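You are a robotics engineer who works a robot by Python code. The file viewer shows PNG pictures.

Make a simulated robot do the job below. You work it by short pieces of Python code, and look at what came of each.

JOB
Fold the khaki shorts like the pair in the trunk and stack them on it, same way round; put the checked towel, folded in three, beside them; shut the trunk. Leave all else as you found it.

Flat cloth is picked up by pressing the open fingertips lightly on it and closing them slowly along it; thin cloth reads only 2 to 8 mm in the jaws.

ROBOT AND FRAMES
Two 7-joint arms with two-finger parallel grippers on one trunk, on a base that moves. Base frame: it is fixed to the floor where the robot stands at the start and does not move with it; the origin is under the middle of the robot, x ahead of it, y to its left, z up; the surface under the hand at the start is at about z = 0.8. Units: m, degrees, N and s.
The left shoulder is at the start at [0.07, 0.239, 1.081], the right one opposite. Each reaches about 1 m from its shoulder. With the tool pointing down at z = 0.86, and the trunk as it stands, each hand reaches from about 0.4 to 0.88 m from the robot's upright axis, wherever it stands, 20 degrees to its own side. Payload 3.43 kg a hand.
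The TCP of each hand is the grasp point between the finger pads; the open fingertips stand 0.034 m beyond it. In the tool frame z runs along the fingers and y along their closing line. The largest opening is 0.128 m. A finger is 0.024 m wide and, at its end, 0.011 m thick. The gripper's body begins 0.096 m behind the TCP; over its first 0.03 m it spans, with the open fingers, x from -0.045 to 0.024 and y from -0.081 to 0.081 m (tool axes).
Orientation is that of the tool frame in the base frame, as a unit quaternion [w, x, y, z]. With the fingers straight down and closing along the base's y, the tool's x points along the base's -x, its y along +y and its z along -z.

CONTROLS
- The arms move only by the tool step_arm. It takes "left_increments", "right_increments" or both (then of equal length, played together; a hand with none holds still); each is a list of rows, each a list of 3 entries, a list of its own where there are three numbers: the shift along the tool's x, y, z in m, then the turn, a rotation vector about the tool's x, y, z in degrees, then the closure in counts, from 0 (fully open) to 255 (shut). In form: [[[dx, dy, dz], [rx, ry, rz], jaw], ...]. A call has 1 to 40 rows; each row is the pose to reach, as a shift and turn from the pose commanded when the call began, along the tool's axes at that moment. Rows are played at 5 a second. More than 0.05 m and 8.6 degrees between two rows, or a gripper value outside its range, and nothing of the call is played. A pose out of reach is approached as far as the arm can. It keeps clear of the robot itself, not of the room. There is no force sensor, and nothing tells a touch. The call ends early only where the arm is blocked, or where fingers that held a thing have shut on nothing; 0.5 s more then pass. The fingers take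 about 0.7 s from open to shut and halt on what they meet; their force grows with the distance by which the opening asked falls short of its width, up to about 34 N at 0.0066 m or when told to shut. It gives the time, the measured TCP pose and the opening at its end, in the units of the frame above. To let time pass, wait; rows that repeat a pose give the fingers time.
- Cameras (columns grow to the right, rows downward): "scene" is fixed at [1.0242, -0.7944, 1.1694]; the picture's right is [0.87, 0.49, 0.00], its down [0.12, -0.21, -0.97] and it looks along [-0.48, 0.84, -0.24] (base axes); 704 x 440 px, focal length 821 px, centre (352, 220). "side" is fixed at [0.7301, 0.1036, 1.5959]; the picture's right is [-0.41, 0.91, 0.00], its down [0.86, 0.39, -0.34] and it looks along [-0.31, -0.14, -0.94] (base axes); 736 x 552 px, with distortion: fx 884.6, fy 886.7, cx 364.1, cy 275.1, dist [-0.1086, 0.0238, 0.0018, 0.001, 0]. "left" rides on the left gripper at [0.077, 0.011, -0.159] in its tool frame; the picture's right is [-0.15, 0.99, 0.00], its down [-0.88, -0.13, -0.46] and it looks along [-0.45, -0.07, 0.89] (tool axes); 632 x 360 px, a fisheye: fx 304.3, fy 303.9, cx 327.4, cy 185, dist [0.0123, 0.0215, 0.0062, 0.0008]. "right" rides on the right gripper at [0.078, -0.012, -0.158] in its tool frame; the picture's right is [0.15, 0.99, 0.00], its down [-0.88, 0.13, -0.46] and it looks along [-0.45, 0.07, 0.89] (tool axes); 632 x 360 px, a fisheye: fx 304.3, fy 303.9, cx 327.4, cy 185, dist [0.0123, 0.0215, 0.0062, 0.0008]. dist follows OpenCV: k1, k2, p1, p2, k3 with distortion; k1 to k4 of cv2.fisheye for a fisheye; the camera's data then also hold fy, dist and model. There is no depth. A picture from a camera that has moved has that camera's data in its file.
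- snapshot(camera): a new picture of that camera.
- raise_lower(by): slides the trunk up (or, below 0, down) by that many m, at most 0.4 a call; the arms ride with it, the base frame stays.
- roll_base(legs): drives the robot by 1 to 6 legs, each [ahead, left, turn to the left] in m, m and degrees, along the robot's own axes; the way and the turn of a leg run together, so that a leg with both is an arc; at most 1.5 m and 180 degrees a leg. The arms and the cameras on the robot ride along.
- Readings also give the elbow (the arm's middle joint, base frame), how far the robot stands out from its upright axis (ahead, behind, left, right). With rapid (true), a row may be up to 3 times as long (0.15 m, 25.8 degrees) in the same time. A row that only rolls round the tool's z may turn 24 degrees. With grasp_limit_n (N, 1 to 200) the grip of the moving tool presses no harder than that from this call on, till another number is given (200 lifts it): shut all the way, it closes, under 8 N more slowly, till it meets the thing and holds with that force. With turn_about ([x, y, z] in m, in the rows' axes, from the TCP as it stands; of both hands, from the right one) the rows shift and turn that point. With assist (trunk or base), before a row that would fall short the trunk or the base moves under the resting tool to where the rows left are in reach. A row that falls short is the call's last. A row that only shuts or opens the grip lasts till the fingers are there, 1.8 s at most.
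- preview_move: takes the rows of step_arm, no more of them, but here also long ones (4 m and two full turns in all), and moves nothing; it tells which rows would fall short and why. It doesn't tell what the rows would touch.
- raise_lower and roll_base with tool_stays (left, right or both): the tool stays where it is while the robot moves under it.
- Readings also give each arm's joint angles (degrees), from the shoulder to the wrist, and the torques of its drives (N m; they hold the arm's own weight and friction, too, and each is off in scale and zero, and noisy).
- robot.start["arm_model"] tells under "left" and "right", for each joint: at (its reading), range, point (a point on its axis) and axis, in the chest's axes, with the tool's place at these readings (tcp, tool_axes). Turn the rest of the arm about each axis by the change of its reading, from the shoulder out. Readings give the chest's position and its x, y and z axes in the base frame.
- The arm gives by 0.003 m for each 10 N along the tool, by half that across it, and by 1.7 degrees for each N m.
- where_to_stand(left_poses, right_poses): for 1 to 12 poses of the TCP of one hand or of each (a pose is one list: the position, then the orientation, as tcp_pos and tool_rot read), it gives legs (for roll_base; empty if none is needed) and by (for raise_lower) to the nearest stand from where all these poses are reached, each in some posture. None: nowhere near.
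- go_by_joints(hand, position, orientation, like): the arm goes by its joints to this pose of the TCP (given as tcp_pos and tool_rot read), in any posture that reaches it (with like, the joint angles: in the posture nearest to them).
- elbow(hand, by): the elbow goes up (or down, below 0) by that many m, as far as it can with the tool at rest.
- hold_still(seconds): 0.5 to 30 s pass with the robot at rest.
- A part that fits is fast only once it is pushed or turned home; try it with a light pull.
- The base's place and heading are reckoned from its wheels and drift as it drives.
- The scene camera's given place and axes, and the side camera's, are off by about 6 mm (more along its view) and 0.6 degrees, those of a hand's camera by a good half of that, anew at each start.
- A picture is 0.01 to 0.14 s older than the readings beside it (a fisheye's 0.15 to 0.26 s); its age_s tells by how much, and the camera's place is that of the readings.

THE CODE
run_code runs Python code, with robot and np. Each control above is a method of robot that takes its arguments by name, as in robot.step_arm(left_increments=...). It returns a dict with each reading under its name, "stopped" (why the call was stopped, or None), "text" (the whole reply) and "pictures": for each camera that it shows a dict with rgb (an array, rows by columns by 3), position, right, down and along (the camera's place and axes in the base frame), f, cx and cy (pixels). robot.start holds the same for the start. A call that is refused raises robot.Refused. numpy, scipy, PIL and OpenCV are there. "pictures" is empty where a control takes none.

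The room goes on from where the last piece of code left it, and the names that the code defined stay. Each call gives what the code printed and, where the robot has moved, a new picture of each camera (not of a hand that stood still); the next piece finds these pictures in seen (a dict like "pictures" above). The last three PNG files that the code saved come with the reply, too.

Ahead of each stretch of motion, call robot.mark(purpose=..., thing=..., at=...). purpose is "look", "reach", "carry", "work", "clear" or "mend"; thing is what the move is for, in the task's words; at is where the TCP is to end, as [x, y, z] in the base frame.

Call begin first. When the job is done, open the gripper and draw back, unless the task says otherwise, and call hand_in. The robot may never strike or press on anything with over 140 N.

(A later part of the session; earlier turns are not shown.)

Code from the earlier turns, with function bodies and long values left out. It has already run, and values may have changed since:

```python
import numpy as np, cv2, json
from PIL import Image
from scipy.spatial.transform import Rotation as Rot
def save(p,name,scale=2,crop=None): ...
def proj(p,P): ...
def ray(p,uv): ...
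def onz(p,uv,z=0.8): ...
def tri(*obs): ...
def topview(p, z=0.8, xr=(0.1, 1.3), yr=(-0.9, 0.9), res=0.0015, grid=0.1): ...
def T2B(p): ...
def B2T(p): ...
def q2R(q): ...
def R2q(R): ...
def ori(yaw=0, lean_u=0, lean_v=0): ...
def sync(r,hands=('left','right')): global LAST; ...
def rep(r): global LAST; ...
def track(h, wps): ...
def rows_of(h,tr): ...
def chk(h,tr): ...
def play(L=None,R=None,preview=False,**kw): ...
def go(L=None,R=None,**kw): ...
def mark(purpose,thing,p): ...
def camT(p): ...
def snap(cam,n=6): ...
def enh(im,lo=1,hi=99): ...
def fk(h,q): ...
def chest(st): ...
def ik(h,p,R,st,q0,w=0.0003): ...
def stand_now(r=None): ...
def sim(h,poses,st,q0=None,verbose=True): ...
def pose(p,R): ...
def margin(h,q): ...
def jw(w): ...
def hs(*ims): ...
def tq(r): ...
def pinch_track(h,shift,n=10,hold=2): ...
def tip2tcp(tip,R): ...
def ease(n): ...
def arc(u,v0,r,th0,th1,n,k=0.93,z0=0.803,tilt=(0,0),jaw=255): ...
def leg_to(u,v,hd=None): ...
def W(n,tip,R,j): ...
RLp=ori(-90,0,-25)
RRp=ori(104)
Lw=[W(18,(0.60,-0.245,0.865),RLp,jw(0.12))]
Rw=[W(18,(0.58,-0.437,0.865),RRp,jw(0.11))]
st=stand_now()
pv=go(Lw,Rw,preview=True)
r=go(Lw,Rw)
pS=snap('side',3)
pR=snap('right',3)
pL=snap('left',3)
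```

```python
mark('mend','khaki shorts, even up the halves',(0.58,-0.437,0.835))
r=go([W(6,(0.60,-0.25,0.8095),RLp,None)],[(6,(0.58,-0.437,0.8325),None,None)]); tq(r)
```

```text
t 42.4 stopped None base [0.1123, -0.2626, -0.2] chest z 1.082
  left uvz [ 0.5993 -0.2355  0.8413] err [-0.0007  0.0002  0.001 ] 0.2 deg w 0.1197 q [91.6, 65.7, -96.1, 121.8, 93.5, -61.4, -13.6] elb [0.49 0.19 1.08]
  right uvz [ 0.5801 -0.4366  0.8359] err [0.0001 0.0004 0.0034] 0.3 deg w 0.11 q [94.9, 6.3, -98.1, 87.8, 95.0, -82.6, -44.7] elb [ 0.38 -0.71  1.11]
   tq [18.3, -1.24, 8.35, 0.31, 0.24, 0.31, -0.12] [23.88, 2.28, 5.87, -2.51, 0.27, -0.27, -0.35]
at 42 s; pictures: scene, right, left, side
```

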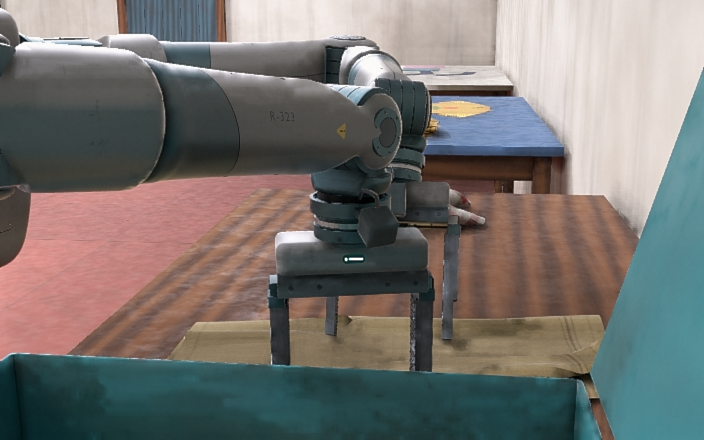

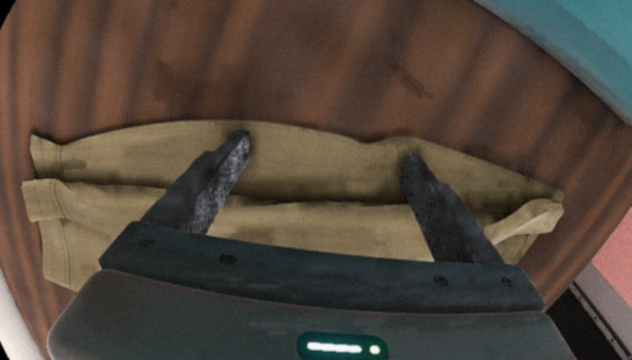

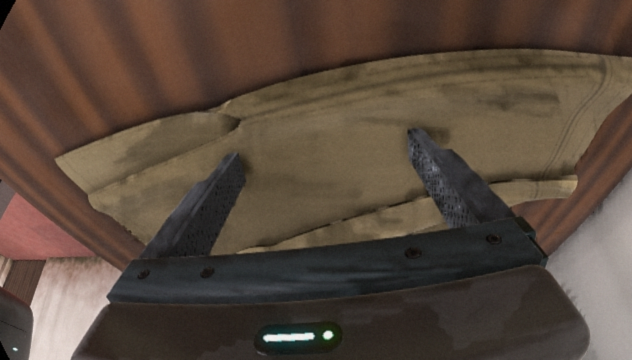

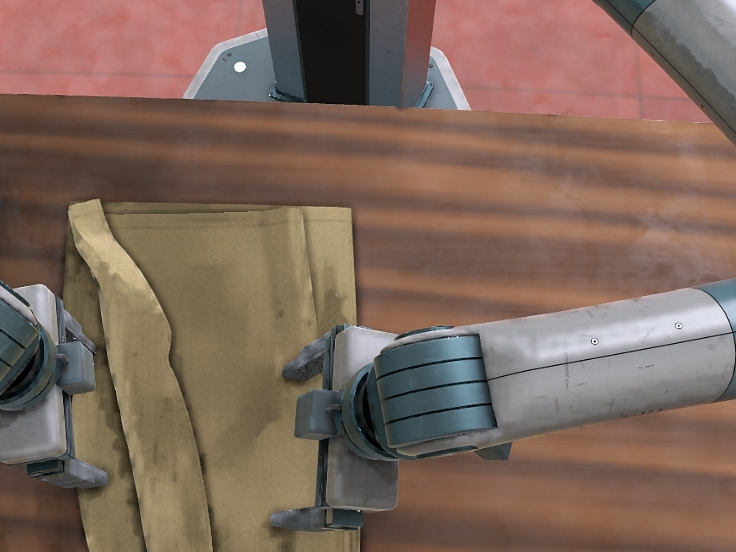

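```python
mark('mend','khaki shorts, even up the halves',tip2tcp((0.60,-0.217,0.8077),RLp))
r=go([W(2,(0.60,-0.25,0.8077),RLp,None),W(7,(0.60,-0.217,0.8077),RLp,None)]); tq(r)
pS=snap('side',3); pR=snap('right',3); pL=snap('left',3)
Image.fromarray(hs(*[topview(p,0.806,(0.3,0.9),(-0.6,-0.1),0.001,0.05) for p in (pS,pR,pL)])).save('s.png')
```

```text
t 44.7 stopped None base [0.1123, -0.2626, -0.2] chest z 1.0818
  left uvz [ 0.5992 -0.2035  0.8404] err [-0.0008 -0.0009  0.0019] 0.2 deg w 0.1197 q [90.9, 70.3, -95.4, 122.2, 95.2, -61.8, -18.4] elb [0.47 0.21 1.08]
  right uvz [ 0.58   -0.4366  0.8359] err [-0.      0.0004  0.0034] 0.3 deg w 0.11 q [94.8, 6.3, -98.0, 87.7, 95.1, -82.6, -44.8] elb [ 0.38 -0.71  1.11]
   tq [15.9, 1.07, 7.48, 0.26, -0.09, -0.39, -0.1] [24.84, 2.42, 5.71, -1.46, 0.25, -0.28, -0.28]
at 45 s; pictures: scene, left, side, s.png
```

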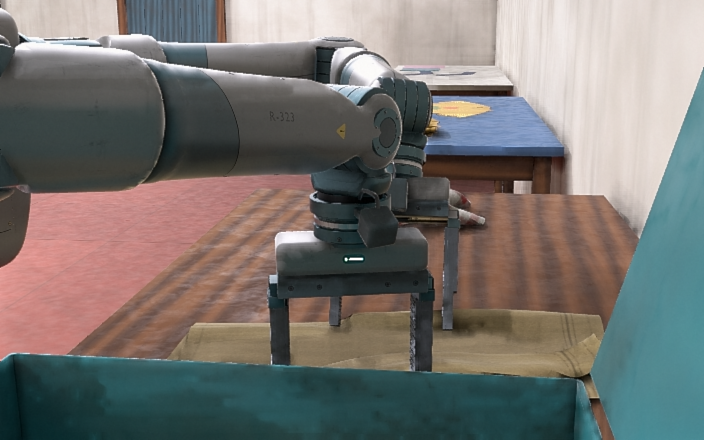

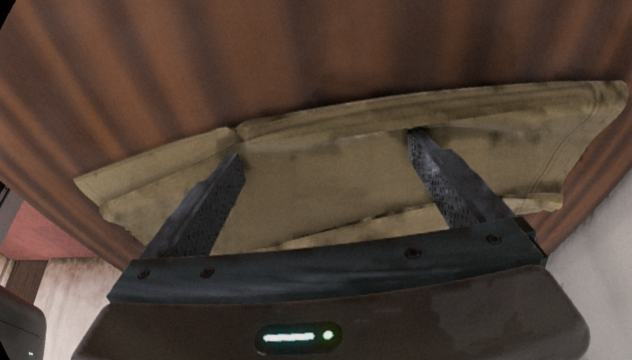

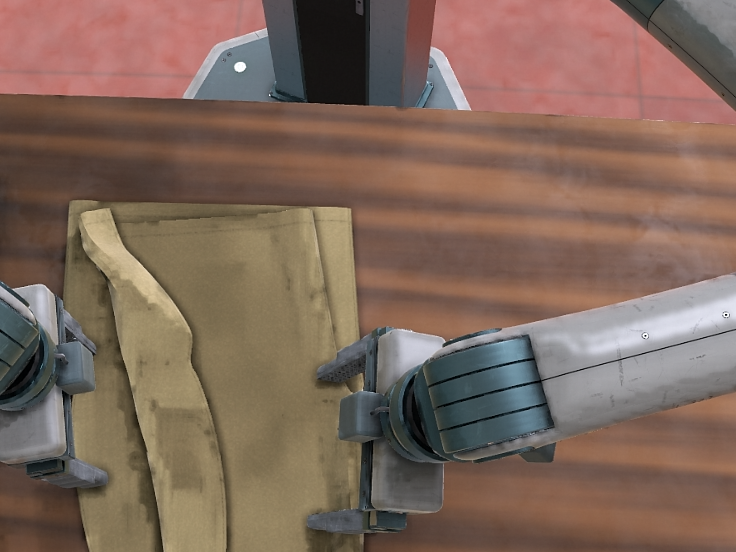

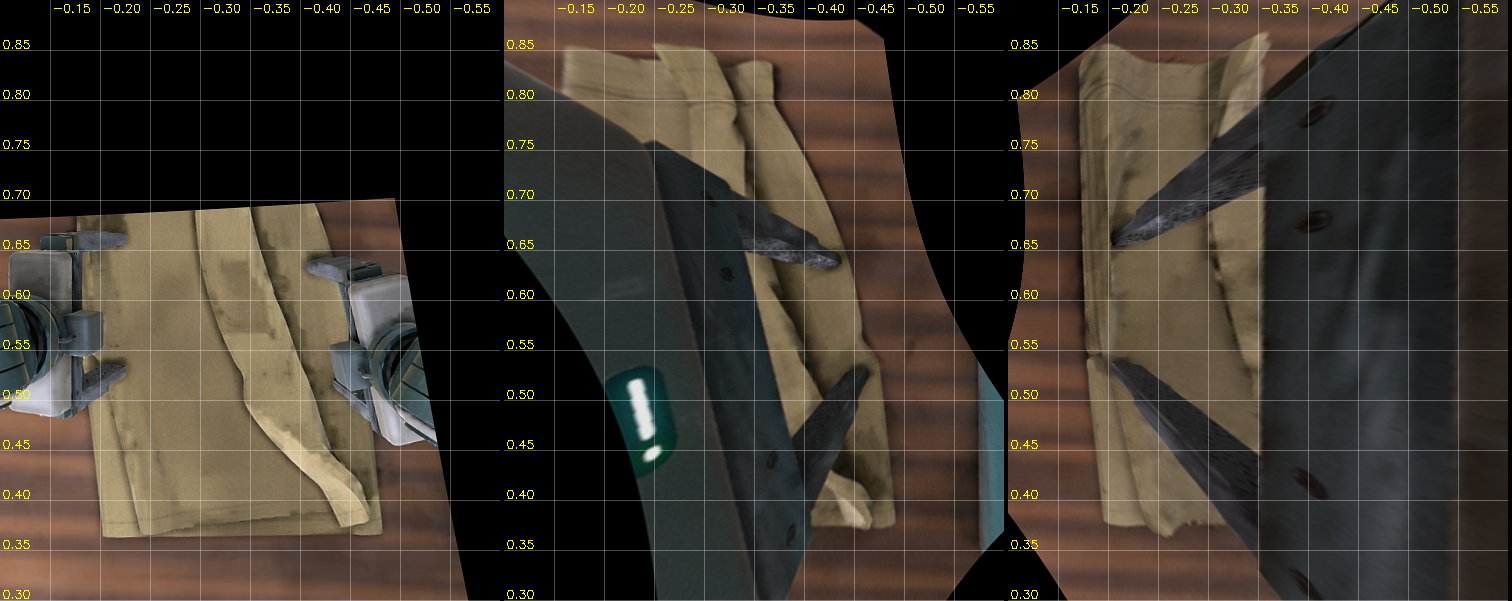

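```python
Lw=[W(2,(0.60,-0.217,0.8052),RLp,None)]
Rw=[(3,(0.58,-0.425,0.872),None,None),(5,(0.58,-0.30,0.872),None,None),(4,(0.58,-0.288,0.838),None,None)]
pv=go(Lw,Rw,preview=True)
if 'every row' in pv['text']:
    mark('mend','khaki shorts, unroll the edge',(0.58,-0.495,0.838))
    r=go(Lw,Rw); tq(r)
```

```text
{'left': (np.float64(0.0012), np.float64(0.0)), 'right': (np.float64(0.0342), np.float64(0.0))} 12
every row is in reach
t 47.6 stopped None base [0.1123, -0.2626, -0.2] chest z 1.0826
  left uvz [ 0.5994 -0.2032  0.8398] err [-0.0006 -0.0006  0.0038] 0.2 deg w 0.1197 q [90.7, 70.3, -95.5, 122.2, 95.0, -61.6, -18.4] elb [0.47 0.21 1.08]
  right uvz [ 0.5792 -0.2881  0.8392] err [-0.0008 -0.0001  0.0012] 0.2 deg w 0.11 q [94.8, -11.1, -97.0, 77.5, 95.9, -83.3, -37.8] elb [ 0.41 -0.58  1.11]
   tq [14.05, 0.92, 5.93, -0.7, -0.27, -0.64, -0.08] [25.07, 1.82, 7.6, -2.96, 0.17, 0.29, -0.33]
at 48 s; pictures: scene, right, side
```

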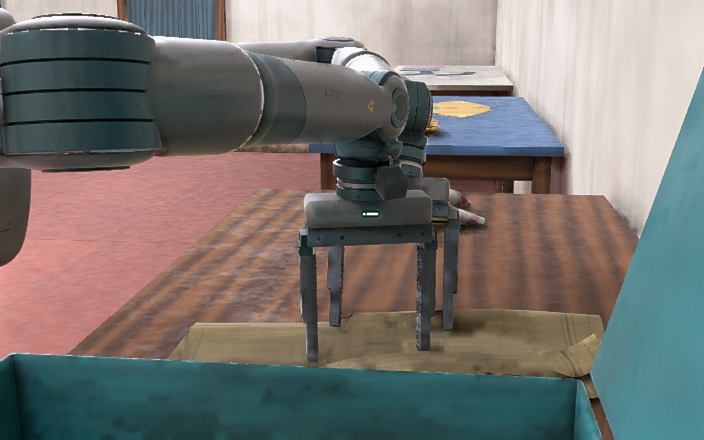

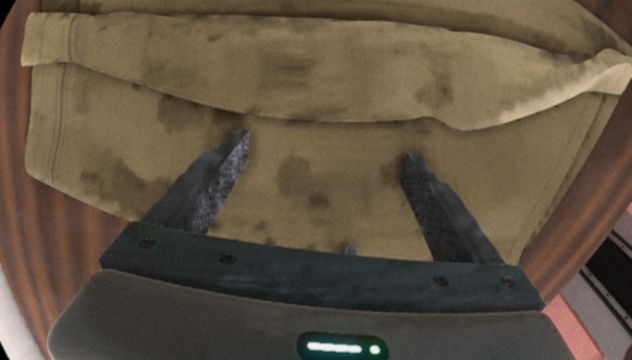

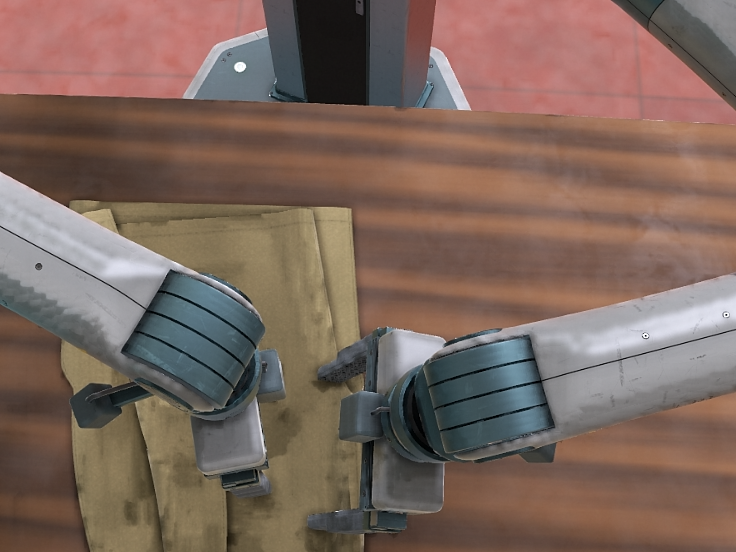

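```python
r=go(R=[(14,(0.58,-0.485,0.8378),None,None),(3,(0.58,-0.50,0.87),None,None)]); tq(r)
pS=snap('side',3); pR=snap('right',3); pL=snap('left',3)
Image.fromarray(hs(*[topview(p,0.806,(0.3,0.9),(-0.6,-0.1),0.001,0.05) for p in (pS,pR,pL)])).save('s.png')
```

```text
t 51.5 stopped None base [0.1123, -0.2626, -0.2] chest z 1.0828
  left uvz [ 0.5994 -0.2032  0.8397] err [-0.0006 -0.0006  0.0037] 0.2 deg w 0.1197 q [91.2, 70.4, -96.2, 122.2, 95.1, -61.3, -18.6] elb [0.47 0.21 1.08]
  right uvz [ 0.5797 -0.5002  0.871 ] err [-0.0003 -0.0002  0.001 ] 0.1 deg w 0.11 q [97.7, 13.1, -97.1, 89.5, 97.3, -84.6, -50.3] elb [ 0.35 -0.75  1.14]
   tq [14.16, 1.19, 5.49, -0.35, -0.29, -0.96, -0.07] [28.91, 1.94, 8.85, -3.03, 0.18, -0.15, -0.32]
at 51 s; pictures: scene, right, side, s.png
```

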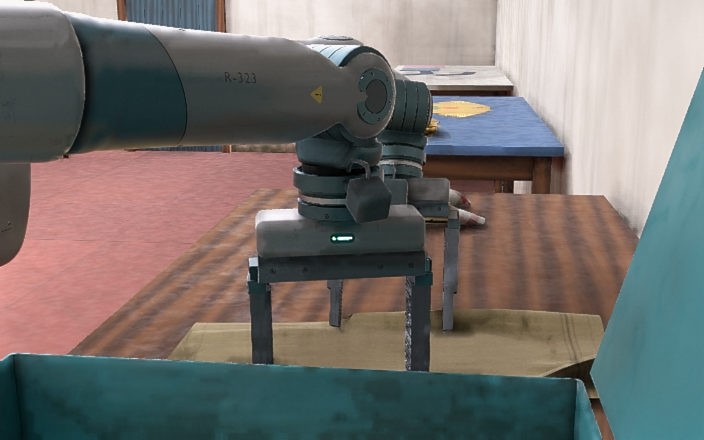

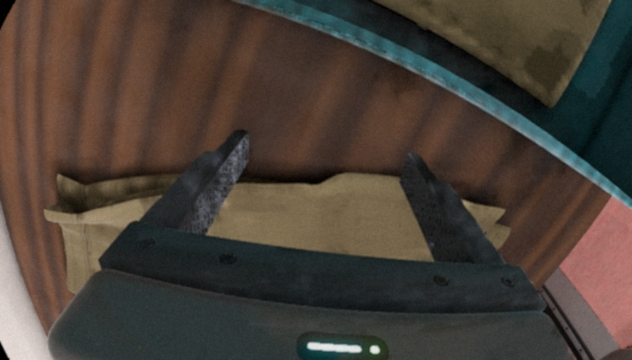

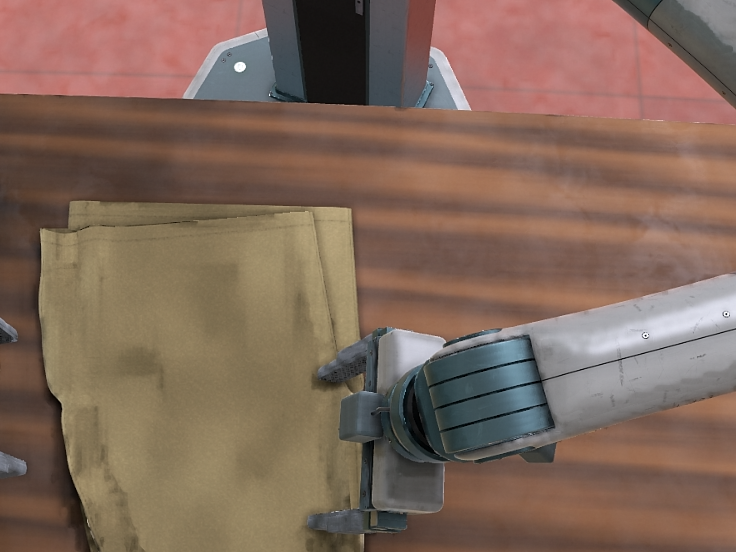

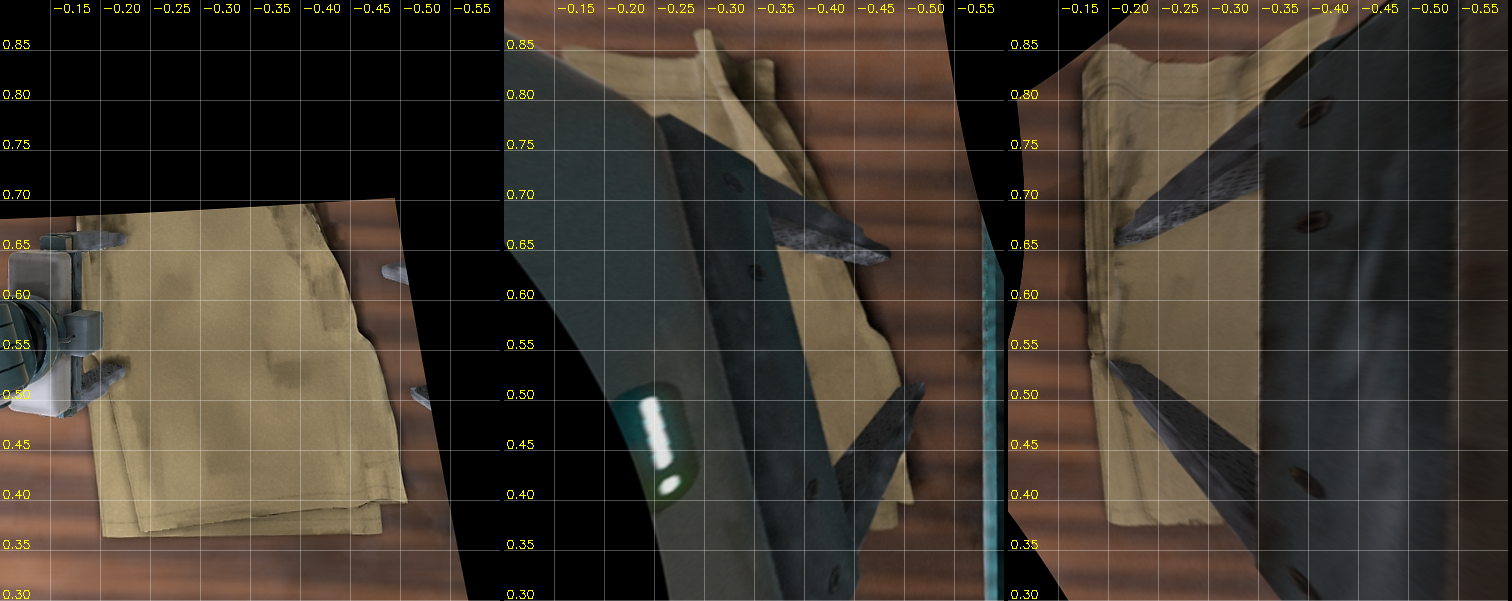

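```python
print('corner',tri((pR,(45,211)),(snap('scene',1),(600,352))))
Rw=[(6,(0.578,-0.42,0.862),ori(90),jw(0.07)),(3,(0.578,-0.413,0.836),None,None)]
RL2=ori(-90,0,-12)
Lw=[W(7,(0.60,-0.217,0.8052),RLp,None),W(3,(0.61,-0.22,0.845),RLp,jw(0.11)),W(6,(0.78,-0.255,0.84),RL2,jw(0.07)),W(2,(0.785,-0.275,0.815),RL2,None),W(8,(0.785,-0.395,0.8135),RL2,None),W(3,(0.775,-0.39,0.86),RL2,None)]
pv=go(Lw,Rw,preview=True)
if 'every row' in pv['text']:
    mark('mend','khaki shorts, waist corner',tip2tcp((0.785,-0.395,0.8135),RL2))
    r=go(Lw,Rw); tq(r)
    pS=snap('side',3); pR=snap('right',3); pL=snap('left',3)
    Image.fromarray(hs(*[topview(p,0.806,(0.3,0.9),(-0.6,-0.1),0.001,0.05) for p in (pS,pR,pL)])).save('s.png')
```

```text
corner (array([ 0.7937, -0.38  ,  0.8659]), [0.0036, 0.0036])
{'left': (np.float64(0.0396), np.float64(2.2)), 'right': (np.float64(0.0198), np.float64(2.3))} 29
every row is in reach
t 57.8 stopped None base [0.1123, -0.2626, -0.2] chest z 1.0832
  left uvz [ 0.7752 -0.3829  0.8935] err [0.0002 0.0001 0.0002] 0.1 deg w 0.0702 q [96.6, 31.5, -95.1, 72.8, 101.2, -79.2, -27.7] elb [ 0.59 -0.05  1.12]
  right uvz [ 0.5779 -0.4128  0.8384] err [-0.0001  0.0002  0.0024] 0.1 deg w 0.0698 q [95.7, 3.6, -98.8, 87.4, 95.9, -81.8, -28.9] elb [ 0.38 -0.69  1.12]
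   tq [31.19, -0.61, 8.75, -1.04, 0.18, 0.16, -0.19] [26.06, 1.78, 7.29, -3.01, 0.12, 0.15, -0.34]
at 58 s; pictures: scene, right, left, side, s.png
```

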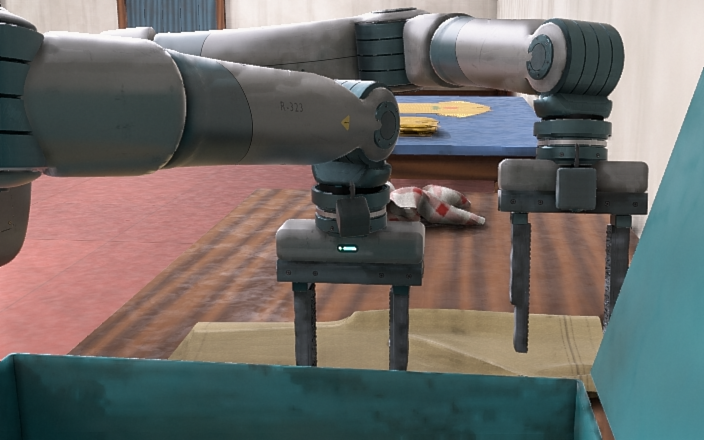

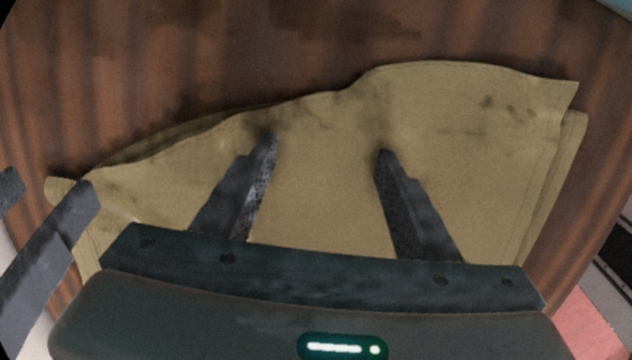

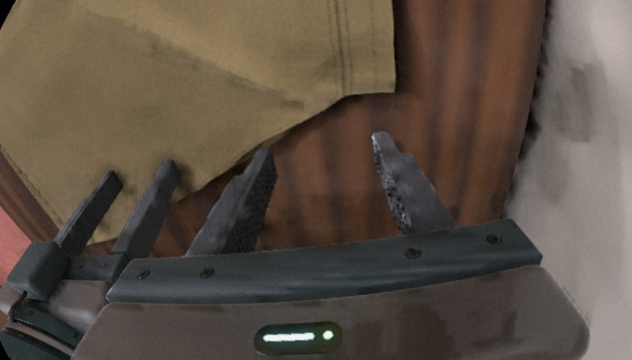

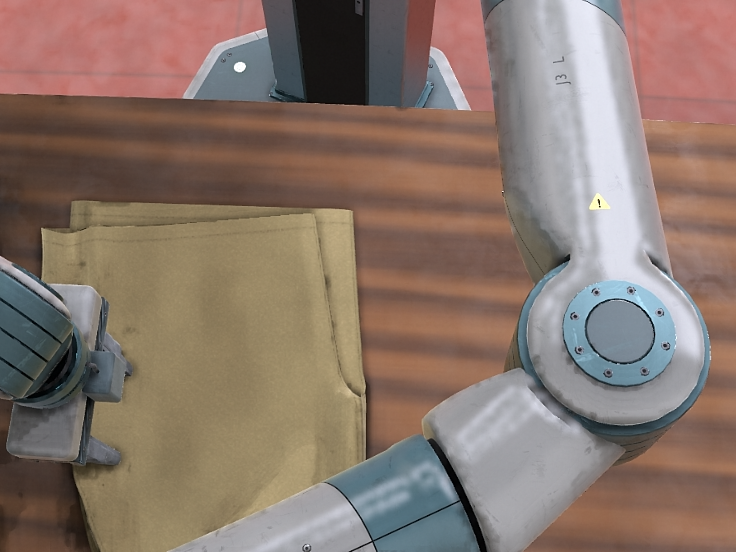

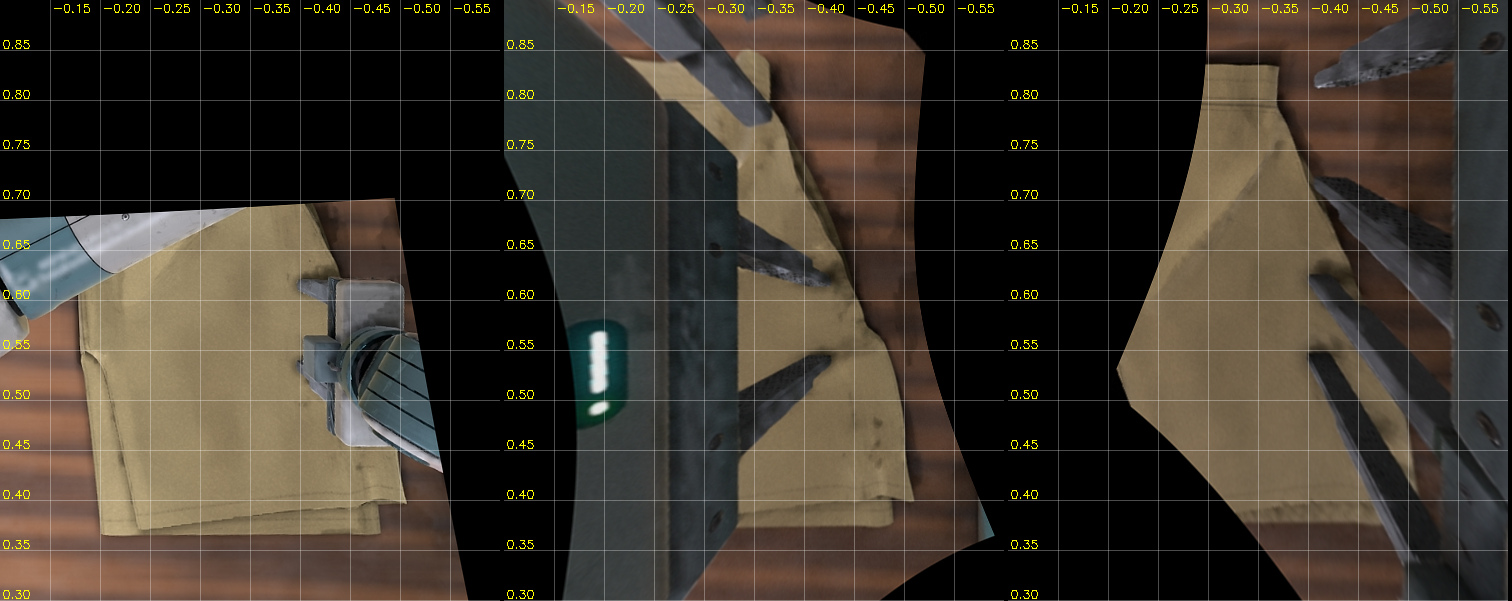

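```python
Lw=[(4,(0.798,-0.338,0.862),ori(-90),jw(0.035)),(3,(0.80,-0.335,0.8372),None,None)]
mark('mend','khaki shorts, smooth the wrinkle',(0.546,-0.413,0.837))
r=go(Lw); tq(r)
r=go(R=[(7,(0.544,-0.411,0.8366),None,None)]); tq(r)
pS=snap('side',3); pR=snap('right',3); pL=snap('left',3)
Image.fromarray(hs(*[topview(p,0.806,(0.3,0.9),(-0.6,-0.1),0.001,0.05) for p in (pS,pR,pL)])).save('s.png')
```

```text
t 59.6 stopped None base [0.1123, -0.2626, -0.2] chest z 1.0829
  left uvz [ 0.7997 -0.3349  0.8406] err [-0.0003  0.0001  0.0034] 0.1 deg w 0.0351 q [95.1, 28.9, -101.1, 65.9, 97.4, -83.8, -32.0] elb [ 0.59 -0.07  1.11]
  right uvz [ 0.5776 -0.4127  0.8386] err [-0.0004  0.0003  0.0026] 0.1 deg w 0.0698 q [95.8, 3.7, -98.8, 87.4, 95.9, -81.8, -28.9] elb [ 0.38 -0.69  1.12]
   tq [27.73, -0.44, 6.61, -0.92, -0.09, 0.27, -0.13] [25.17, 1.33, 7.46, -2.57, 0.2, 0.19, -0.39]
t 61.3 stopped None base [0.1123, -0.2626, -0.2] chest z 1.0828
  left uvz [ 0.7997 -0.3349  0.8403] err [-0.0003  0.0001  0.0031] 0.2 deg w 0.0351 q [95.0, 29.0, -101.1, 66.0, 97.3, -83.7, -32.0] elb [ 0.59 -0.07  1.11]
  right uvz [ 0.5449 -0.4109  0.8386] err [0.0009 0.0001 0.002 ] 0.3 deg w 0.0698 q [96.1, 5.8, -98.6, 95.0, 94.8, -81.4, -23.3] elb [ 0.38 -0.7   1.12]
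   tq [27.25, -0.63, 5.98, -1.69, -0.21, 0.29, -0.18] [23.99, 2.42, 7.35, -1.61, 0.82, -0.49, -0.26]
at 61 s; pictures: scene, right, left, side, s.png
```

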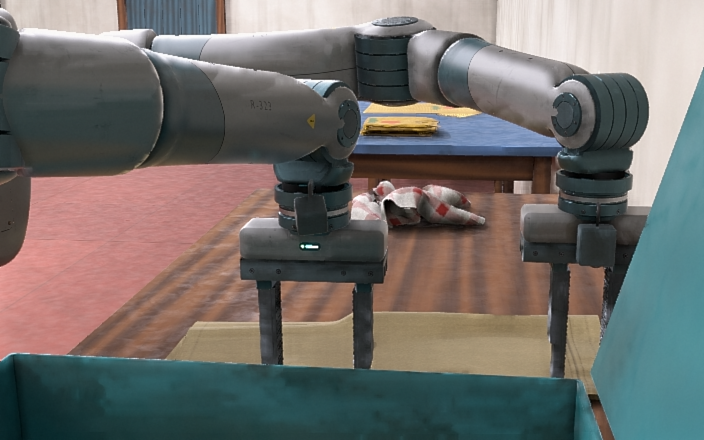

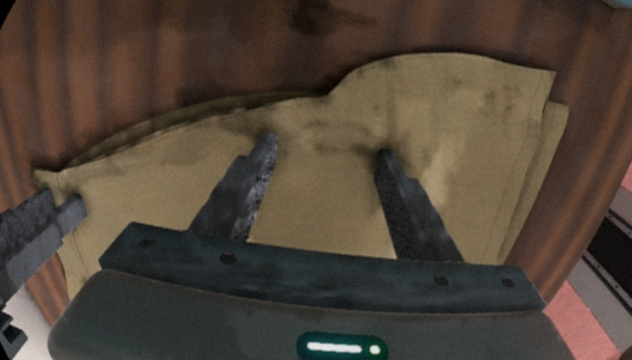

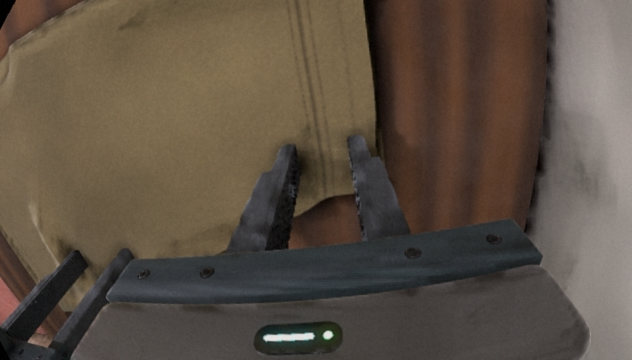

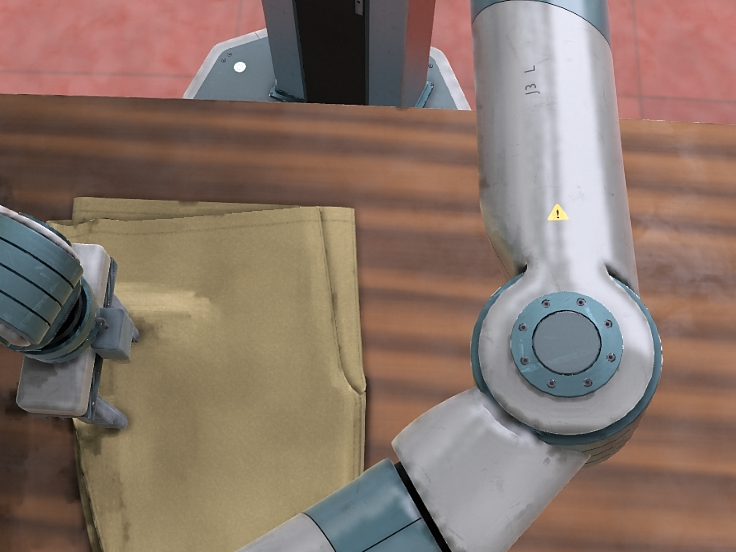

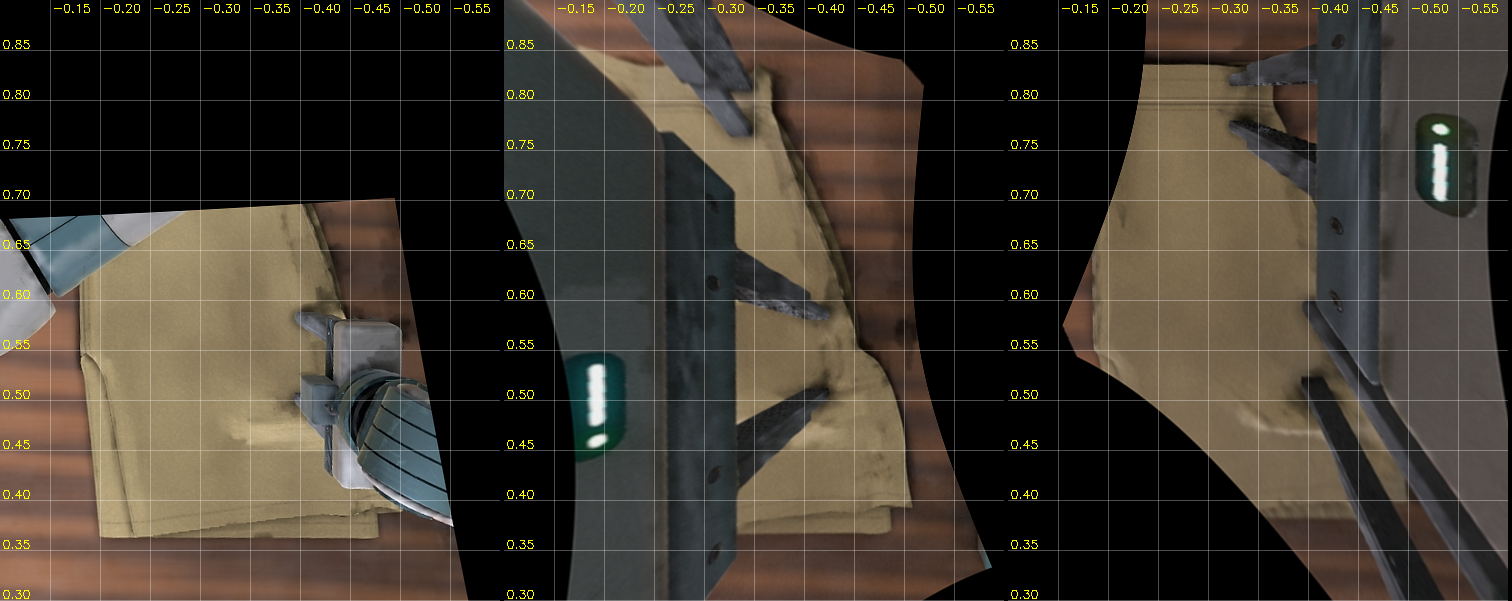

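```python
Lw=[(3,(0.785,-0.325,0.868),None,jw(0.045)),(8,(0.575,-0.225,0.865),None,jw(0.07)),(3,(0.565,-0.222,0.8355),None,None)]
Rw=[(8,(0.544,-0.411,0.8366),None,None),(3,(0.555,-0.412,0.853),None,None),(3,(0.565,-0.413,0.8352),None,None)]
pv=go(Lw,Rw,preview=True)
if 'every row' in pv['text']:
    mark('reach','khaki shorts, cross-fold line',(0.565,-0.413,0.836))
    r=go(Lw,Rw); tq(r)
    mark('work','khaki shorts, pinch the cross fold',(0.565,-0.413,0.836))
    r=play(pinch_track('left',(0,0,0),n=13),pinch_track('right',(0,0,0),n=13)); tq(r)
    save(snap('right',2),'r.png',3,(130,30,530,260)); save(snap('left',2),'l.png',3,(130,30,530,260))
```

```text
{'left': (np.float64(0.0395), np.float64(0.0)), 'right': (np.float64(0.0103), np.float64(0.0))} 14
every row is in reach
t 64.6 stopped None base [0.1123, -0.2626, -0.2] chest z 1.0823
  left uvz [ 0.5646 -0.2223  0.8388] err [-0.0004 -0.0003  0.0033] 0.4 deg w 0.0702 q [100.5, 53.9, -104.5, 125.0, 91.1, -81.4, 2.2] elb [0.54 0.11 1.12]
  right uvz [ 0.5636 -0.4126  0.8383] err [-0.0014  0.0004  0.0031] 0.1 deg w 0.0698 q [95.9, 4.7, -98.8, 90.5, 95.7, -81.6, -26.9] elb [ 0.38 -0.7   1.12]
   tq [17.3, -2.41, 5.73, 0.82, 0.67, 0.27, -0.18] [25.39, 1.63, 7.0, -3.83, -0.47, 0.2, -0.39]
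t 68.8 stopped None base [0.1123, -0.2626, -0.2] chest z 1.082
  left uvz [ 0.5643 -0.2228  0.8402] err [-0.0007 -0.0008  0.0047] 0.2 deg w 0.009 q [100.5, 53.6, -104.3, 124.7, 91.5, -81.8, 2.1] elb [0.54 0.11 1.12]
  right uvz [ 0.5642 -0.4123  0.8404] err [-0.0008  0.0007  0.0052] 0.3 deg w 0.0105 q [95.9, 4.5, -98.6, 90.0, 96.0, -82.0, -27.3] elb [ 0.38 -0.69  1.12]
   tq [17.19, -2.06, 5.1, 0.14, 0.01, 0.2, -0.14] [22.7, 1.66, 4.86, -3.14, -0.44, 0.12, -0.38]
at 70 s; pictures: scene, right, left, side, r.png, l.png
```

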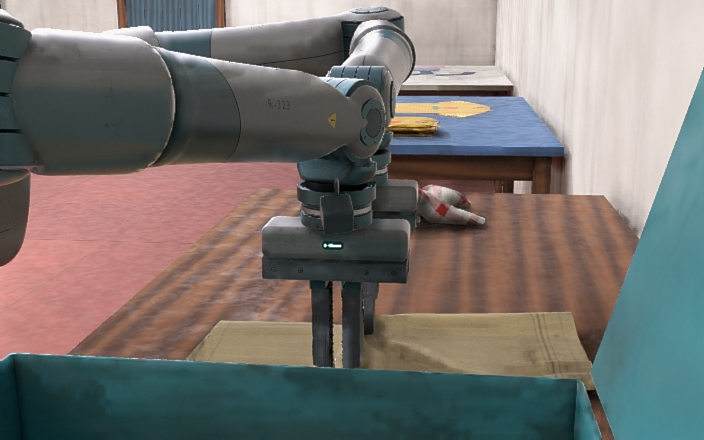

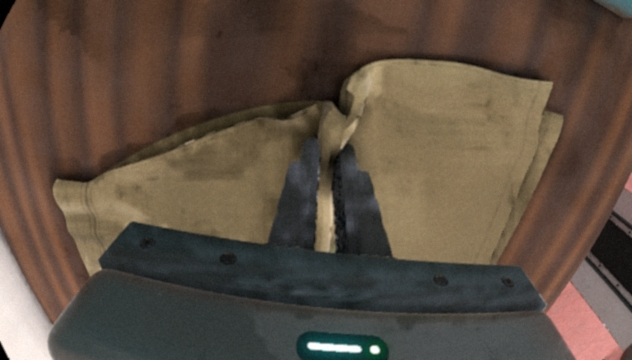

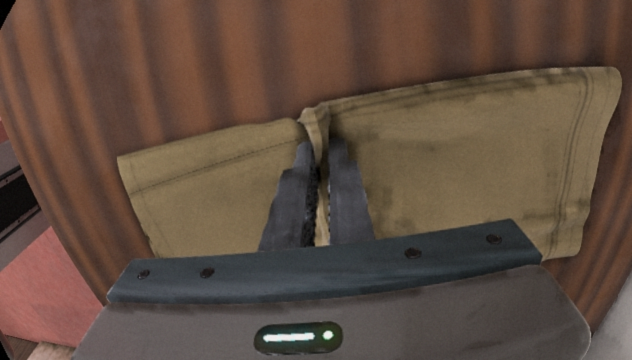

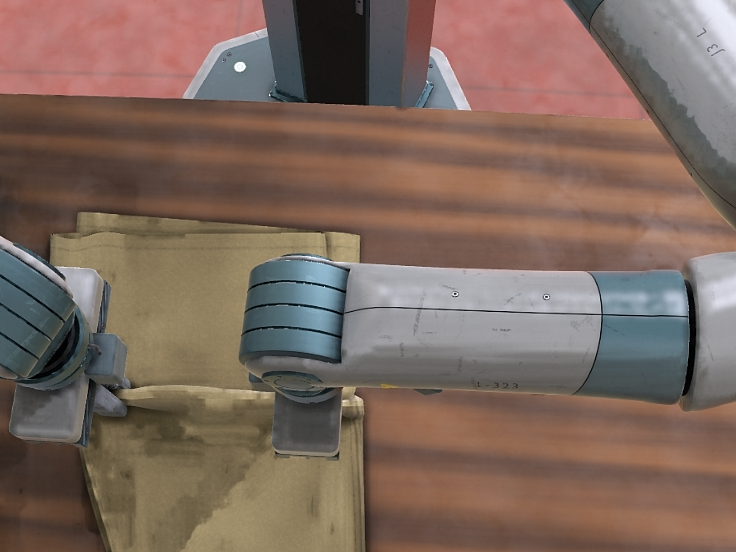

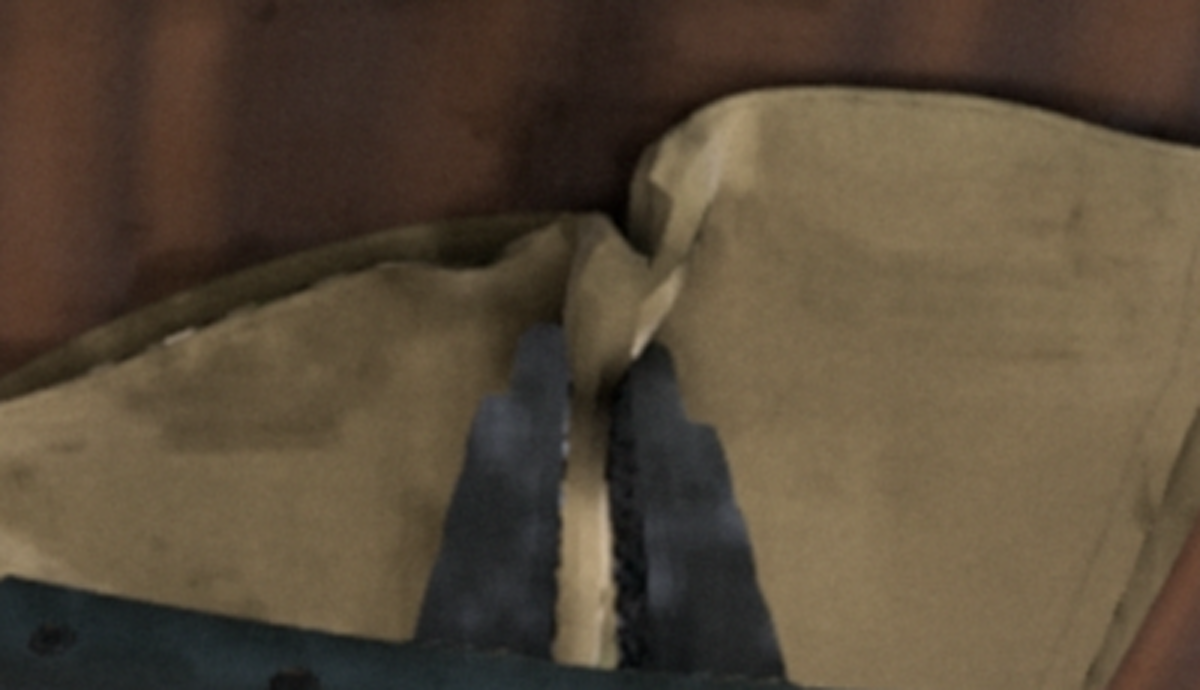

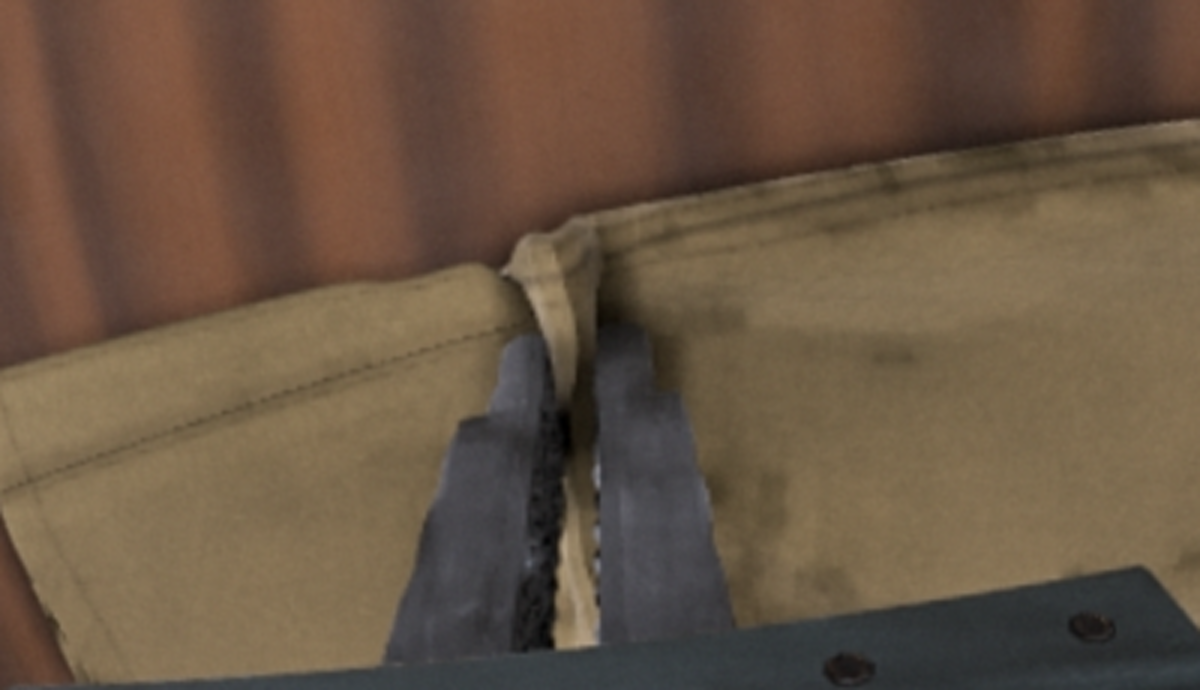

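```python
st=stand_now();print(st)
Lw=[(18,(0.565,-0.222,1.215),None,255)];Rw=[(18,(0.565,-0.413,1.215),None,255)]
pv=go(Lw,Rw,preview=True)
a=sim('left',[((0.565,-0.222,1.215),ori(-90))],st); b=sim('right',[((0.565,-0.413,1.215),ori(90))],st)
for st2 in [(0.0,-0.72,-21.7,1.08),(-0.04,-0.68,-21.7,1.08),(-0.05,-0.66,-21.7,1.18)]:
    print(st2)
    for h,v,y,q in (('left',-0.655,-90,a[0][0]),('right',-0.846,90,b[0][0])):
        sim(h,[((0.68,v,1.1),ori(y)),((0.55,v,0.97),ori(y,15)),((0.425,v,0.86),ori(y,30))],st2,q)
```

```text
(np.float64(0.010811861499383946), np.float64(-0.28574786727273777), -21.9, np.float64(1.082))
{'left': (np.float64(0.0263), np.float64(0.0)), 'right': (np.float64(0.0263), np.float64(0.0))} 18
every row is in reach
left [ 0.565 -0.222  1.215] err 0.000 [ 130.   44.  -89.   96.  124. -114.   -8.] elb [0.5  0.07 1.3 ] wr [ 0.56 -0.22  1.45]
right [ 0.565 -0.413  1.215] err 0.000 [ 122.   -3.  -81.   59.  116. -111.  -43.] elb [ 0.33 -0.62  1.32] wr [ 0.57 -0.41  1.45]
(0.0, -0.72, -21.7, 1.08)
left [ 0.68  -0.655  1.1  ] err 0.000 [ 118.   44.  -95.   87.  110. -106.  -24.] elb [ 0.52 -0.37  1.23] wr [ 0.68 -0.66  1.34]
left [ 0.55  -0.655  0.97 ] err 0.000 [112.  53. -96. 131.  93. -93.   9.] elb [ 0.51 -0.32  1.19] wr [ 0.49 -0.66  1.2 ]
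left [ 0.425 -0.655  0.86 ] err 0.088 [ 102.   34. -106.  143.   77.  -97.   42.] elb [ 0.57 -0.46  1.15] wr [ 0.39 -0.73  1.07]
right [ 0.68  -0.846  1.1  ] err 0.000 [ 112.  -19.  -90.   24.  106. -106.  -67.] elb [ 0.37 -0.94  1.23] wr [ 0.68 -0.85  1.34]
right [ 0.55  -0.846  0.97 ] err 0.000 [103.   9. -88. 101.  90. -87. -19.] elb [ 0.35 -1.15  1.18] wr [ 0.49 -0.85  1.2 ]
right [ 0.425 -0.846  0.86 ] err 0.000 [ 91.  13. -94. 136.  59. -93.  12.] elb [ 0.34 -1.18  1.09] wr [ 0.31 -0.85  1.06]
(-0.04, -0.68, -21.7, 1.08)
left [ 0.68  -0.655  1.1  ] err 0.000 [ 116.   37.  -96.   75.  108. -105.  -29.] elb [ 0.5  -0.39  1.24] wr [ 0.68 -0.66  1.34]
left [ 0.55  -0.655  0.97 ] err 0.000 [111.  48. -97. 122.  92. -91.   5.] elb [ 0.49 -0.32  1.19] wr [ 0.49 -0.66  1.2 ]
left [ 0.425 -0.655  0.86 ] err 0.043 [ 100.   34. -104.  143.   70.  -98.   41.] elb [ 0.53 -0.42  1.14] wr [ 0.35 -0.69  1.07]
right [ 0.68  -0.846  1.1  ] err 0.022 [ 111.  -22.  -93.   10.  104. -105.  -78.] elb [ 0.34 -0.88  1.22] wr [ 0.65 -0.85  1.33]
right [ 0.55  -0.846  0.97 ] err 0.000 [103.  11. -90.  94.  90. -85. -28.] elb [ 0.3  -1.13  1.18] wr [ 0.49 -0.85  1.2 ]
right [ 0.425 -0.846  0.86 ] err 0.000 [ 90.  19. -94. 131.  58. -88.   2.] elb [ 0.28 -1.18  1.08] wr [ 0.31 -0.85  1.06]
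(-0.05, -0.66, -21.7, 1.18)
left [ 0.68  -0.655  1.1  ] err 0.000 [109.  38. -99.  80. 104. -96. -26.] elb [ 0.5  -0.37  1.29] wr [ 0.68 -0.66  1.34]
left [ 0.55  -0.655  0.97 ] err 0.000 [ 100.   45. -101.  122.   80.  -86.    9.] elb [ 0.5  -0.32  1.23] wr [ 0.49 -0.66  1.2 ]
left [ 0.425 -0.655  0.86 ] err 0.009 [  83.   34. -109.  143.   47. -103.   43.] elb [ 0.52 -0.4   1.12] wr [ 0.31 -0.66  1.06]
right [ 0.68  -0.846  1.1  ] err 0.007 [ 103.  -21.  -95.   11.  102. -100.  -79.] elb [ 0.34 -0.88  1.27] wr [ 0.67 -0.85  1.33]
right [ 0.55  -0.846  0.97 ] err 0.000 [ 93.  13. -92.  95.  80. -81. -29.] elb [ 0.29 -1.12  1.21] wr [ 0.49 -0.85  1.2 ]
right [ 0.425 -0.846  0.86 ] err 0.000 [ 78.  22. -98. 127.  44. -85.  -3.] elb [ 0.24 -1.18  1.09] wr [ 0.31 -0.85  1.06]
at 74 s; pictures: scene, side
```

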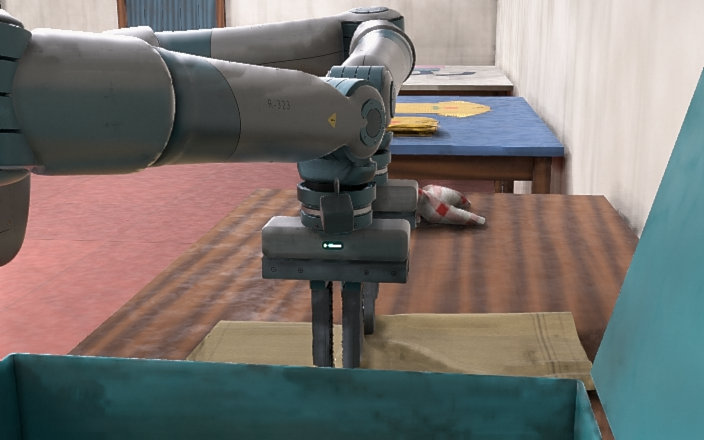

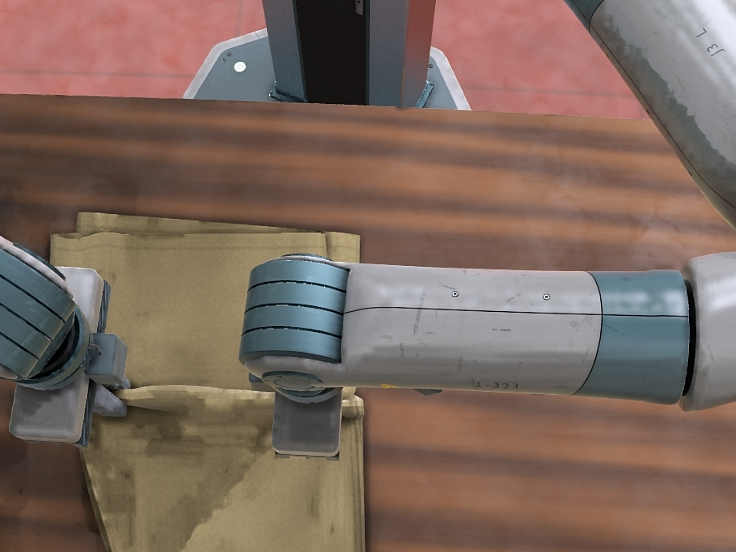

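```python
def rot2(p,c,deg):
    return np.array(c)+Rot.from_euler('z',deg,degrees=True).as_matrix()@(np.array(p)-np.array(c))
st1=(st[0],st[1],st[2],1.2)
cen=np.array([0.56,-0.42,1.22])
a=sim('left',[((0.565,-0.222,0.96),ori(-90)),(rot2(cen+(0,0.0955,0),cen,-21.9),ori(-111.9))],st1); b=sim('right',[((0.565,-0.413,0.96),ori(90)),(rot2(cen-(0,0.0955,0),cen,-21.9),ori(68.1))],st1)
for st2 in [(-0.05,-0.76,0,1.2),(-0.02,-0.76,0,1.2)]:
    print(st2)
    for h,v,y,q in (('left',-0.655,-90,a[1][0]),('right',-0.846,90,b[1][0])):
        sim(h,[((0.66,v,1.17),ori(y)),((0.68,v,1.09),ori(y)),((0.55,v,0.97),ori(y,15)),((0.425,v,0.86),ori(y,30))],st2,q)
```

```text
left [ 0.565 -0.222  0.96 ] err 0.000 [ 100.   54. -104.  124.   92.  -82.    1.] elb [0.54 0.11 1.24] wr [ 0.56 -0.22  1.2 ]
left [ 0.596 -0.331  1.22 ] err 0.000 [ 117.   35.  -90.   97.  114. -103.  -25.] elb [ 0.55 -0.01  1.37] wr [ 0.6  -0.33  1.46]
right [ 0.565 -0.413  0.96 ] err 0.000 [ 96.   4. -99.  89.  96. -82. -28.] elb [ 0.38 -0.69  1.24] wr [ 0.57 -0.41  1.2 ]
right [ 0.524 -0.509  1.22 ] err 0.000 [116.  16. -89.  88. 116. -99. -16.] elb [ 0.3  -0.75  1.39] wr [ 0.52 -0.51  1.46]
(-0.05, -0.76, 0, 1.2)
left [ 0.66  -0.655  1.17 ] err 0.000 [ 109.   16.  -94.   62.  106. -100.  -43.] elb [ 0.41 -0.43  1.34] wr [ 0.66 -0.66  1.41]
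left [ 0.68  -0.655  1.09 ] err 0.000 [103.  16. -96.  63. 103. -94. -44.] elb [ 0.43 -0.43  1.3 ] wr [ 0.68 -0.66  1.33]
left [ 0.55  -0.655  0.97 ] err 0.000 [ 95.  31. -97. 111.  78. -82.  -8.] elb [ 0.4  -0.33  1.23] wr [ 0.49 -0.66  1.2 ]
left [ 0.425 -0.655  0.86 ] err 0.000 [  78.   30. -105.  138.   39.  -94.   20.] elb [ 0.39 -0.33  1.11] wr [ 0.31 -0.66  1.06]
right [ 0.66  -0.846  1.17 ] err 0.000 [110.  14. -95.  61. 107. -99. -42.] elb [ 0.41 -1.07  1.34] wr [ 0.66 -0.85  1.41]
right [ 0.68  -0.846  1.09 ] err 0.000 [104.  14. -97.  61. 104. -93. -43.] elb [ 0.43 -1.07  1.3 ] wr [ 0.68 -0.85  1.33]
right [ 0.55  -0.846  0.97 ] err 0.000 [ 96.  28. -98. 110.  78. -81.  -6.] elb [ 0.41 -1.17  1.24] wr [ 0.49 -0.85  1.2 ]
right [ 0.425 -0.846  0.86 ] err 0.000 [  79.   27. -106.  136.   41.  -94.   23.] elb [ 0.4  -1.17  1.12] wr [ 0.31 -0.85  1.06]
(-0.02, -0.76, 0, 1.2)
left [ 0.66  -0.655  1.17 ] err 0.000 [110.  19. -94.  71. 107. -99. -37.] elb [ 0.44 -0.41  1.34] wr [ 0.66 -0.66  1.41]
left [ 0.68  -0.655  1.09 ] err 0.000 [104.  19. -96.  72. 103. -93. -38.] elb [ 0.45 -0.41  1.3 ] wr [ 0.68 -0.66  1.33]
left [ 0.55  -0.655  0.97 ] err 0.000 [ 95.  32. -97. 117.  77. -83.  -3.] elb [ 0.43 -0.32  1.23] wr [ 0.49 -0.66  1.2 ]
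left [ 0.425 -0.655  0.86 ] err 0.000 [  77.   29. -107.  142.   38.  -98.   25.] elb [ 0.42 -0.34  1.11] wr [ 0.31 -0.66  1.06]
right [ 0.66  -0.846  1.17 ] err 0.000 [110.  17. -94.  70. 108. -99. -36.] elb [ 0.44 -1.09  1.35] wr [ 0.66 -0.85  1.41]
right [ 0.68  -0.846  1.09 ] err 0.000 [104.  17. -96.  70. 104. -93. -37.] elb [ 0.45 -1.09  1.3 ] wr [ 0.68 -0.85  1.33]
right [ 0.55  -0.846  0.97 ] err 0.000 [ 96.  29. -98. 116.  77. -83.  -2.] elb [ 0.44 -1.18  1.24] wr [ 0.49 -0.85  1.2 ]
right [ 0.425 -0.846  0.86 ] err 0.000 [  78.   25. -107.  140.   40.  -98.   27.] elb [ 0.44 -1.15  1.11] wr [ 0.31 -0.85  1.06]
at 74 s; pictures: none, as the robot has not moved
```

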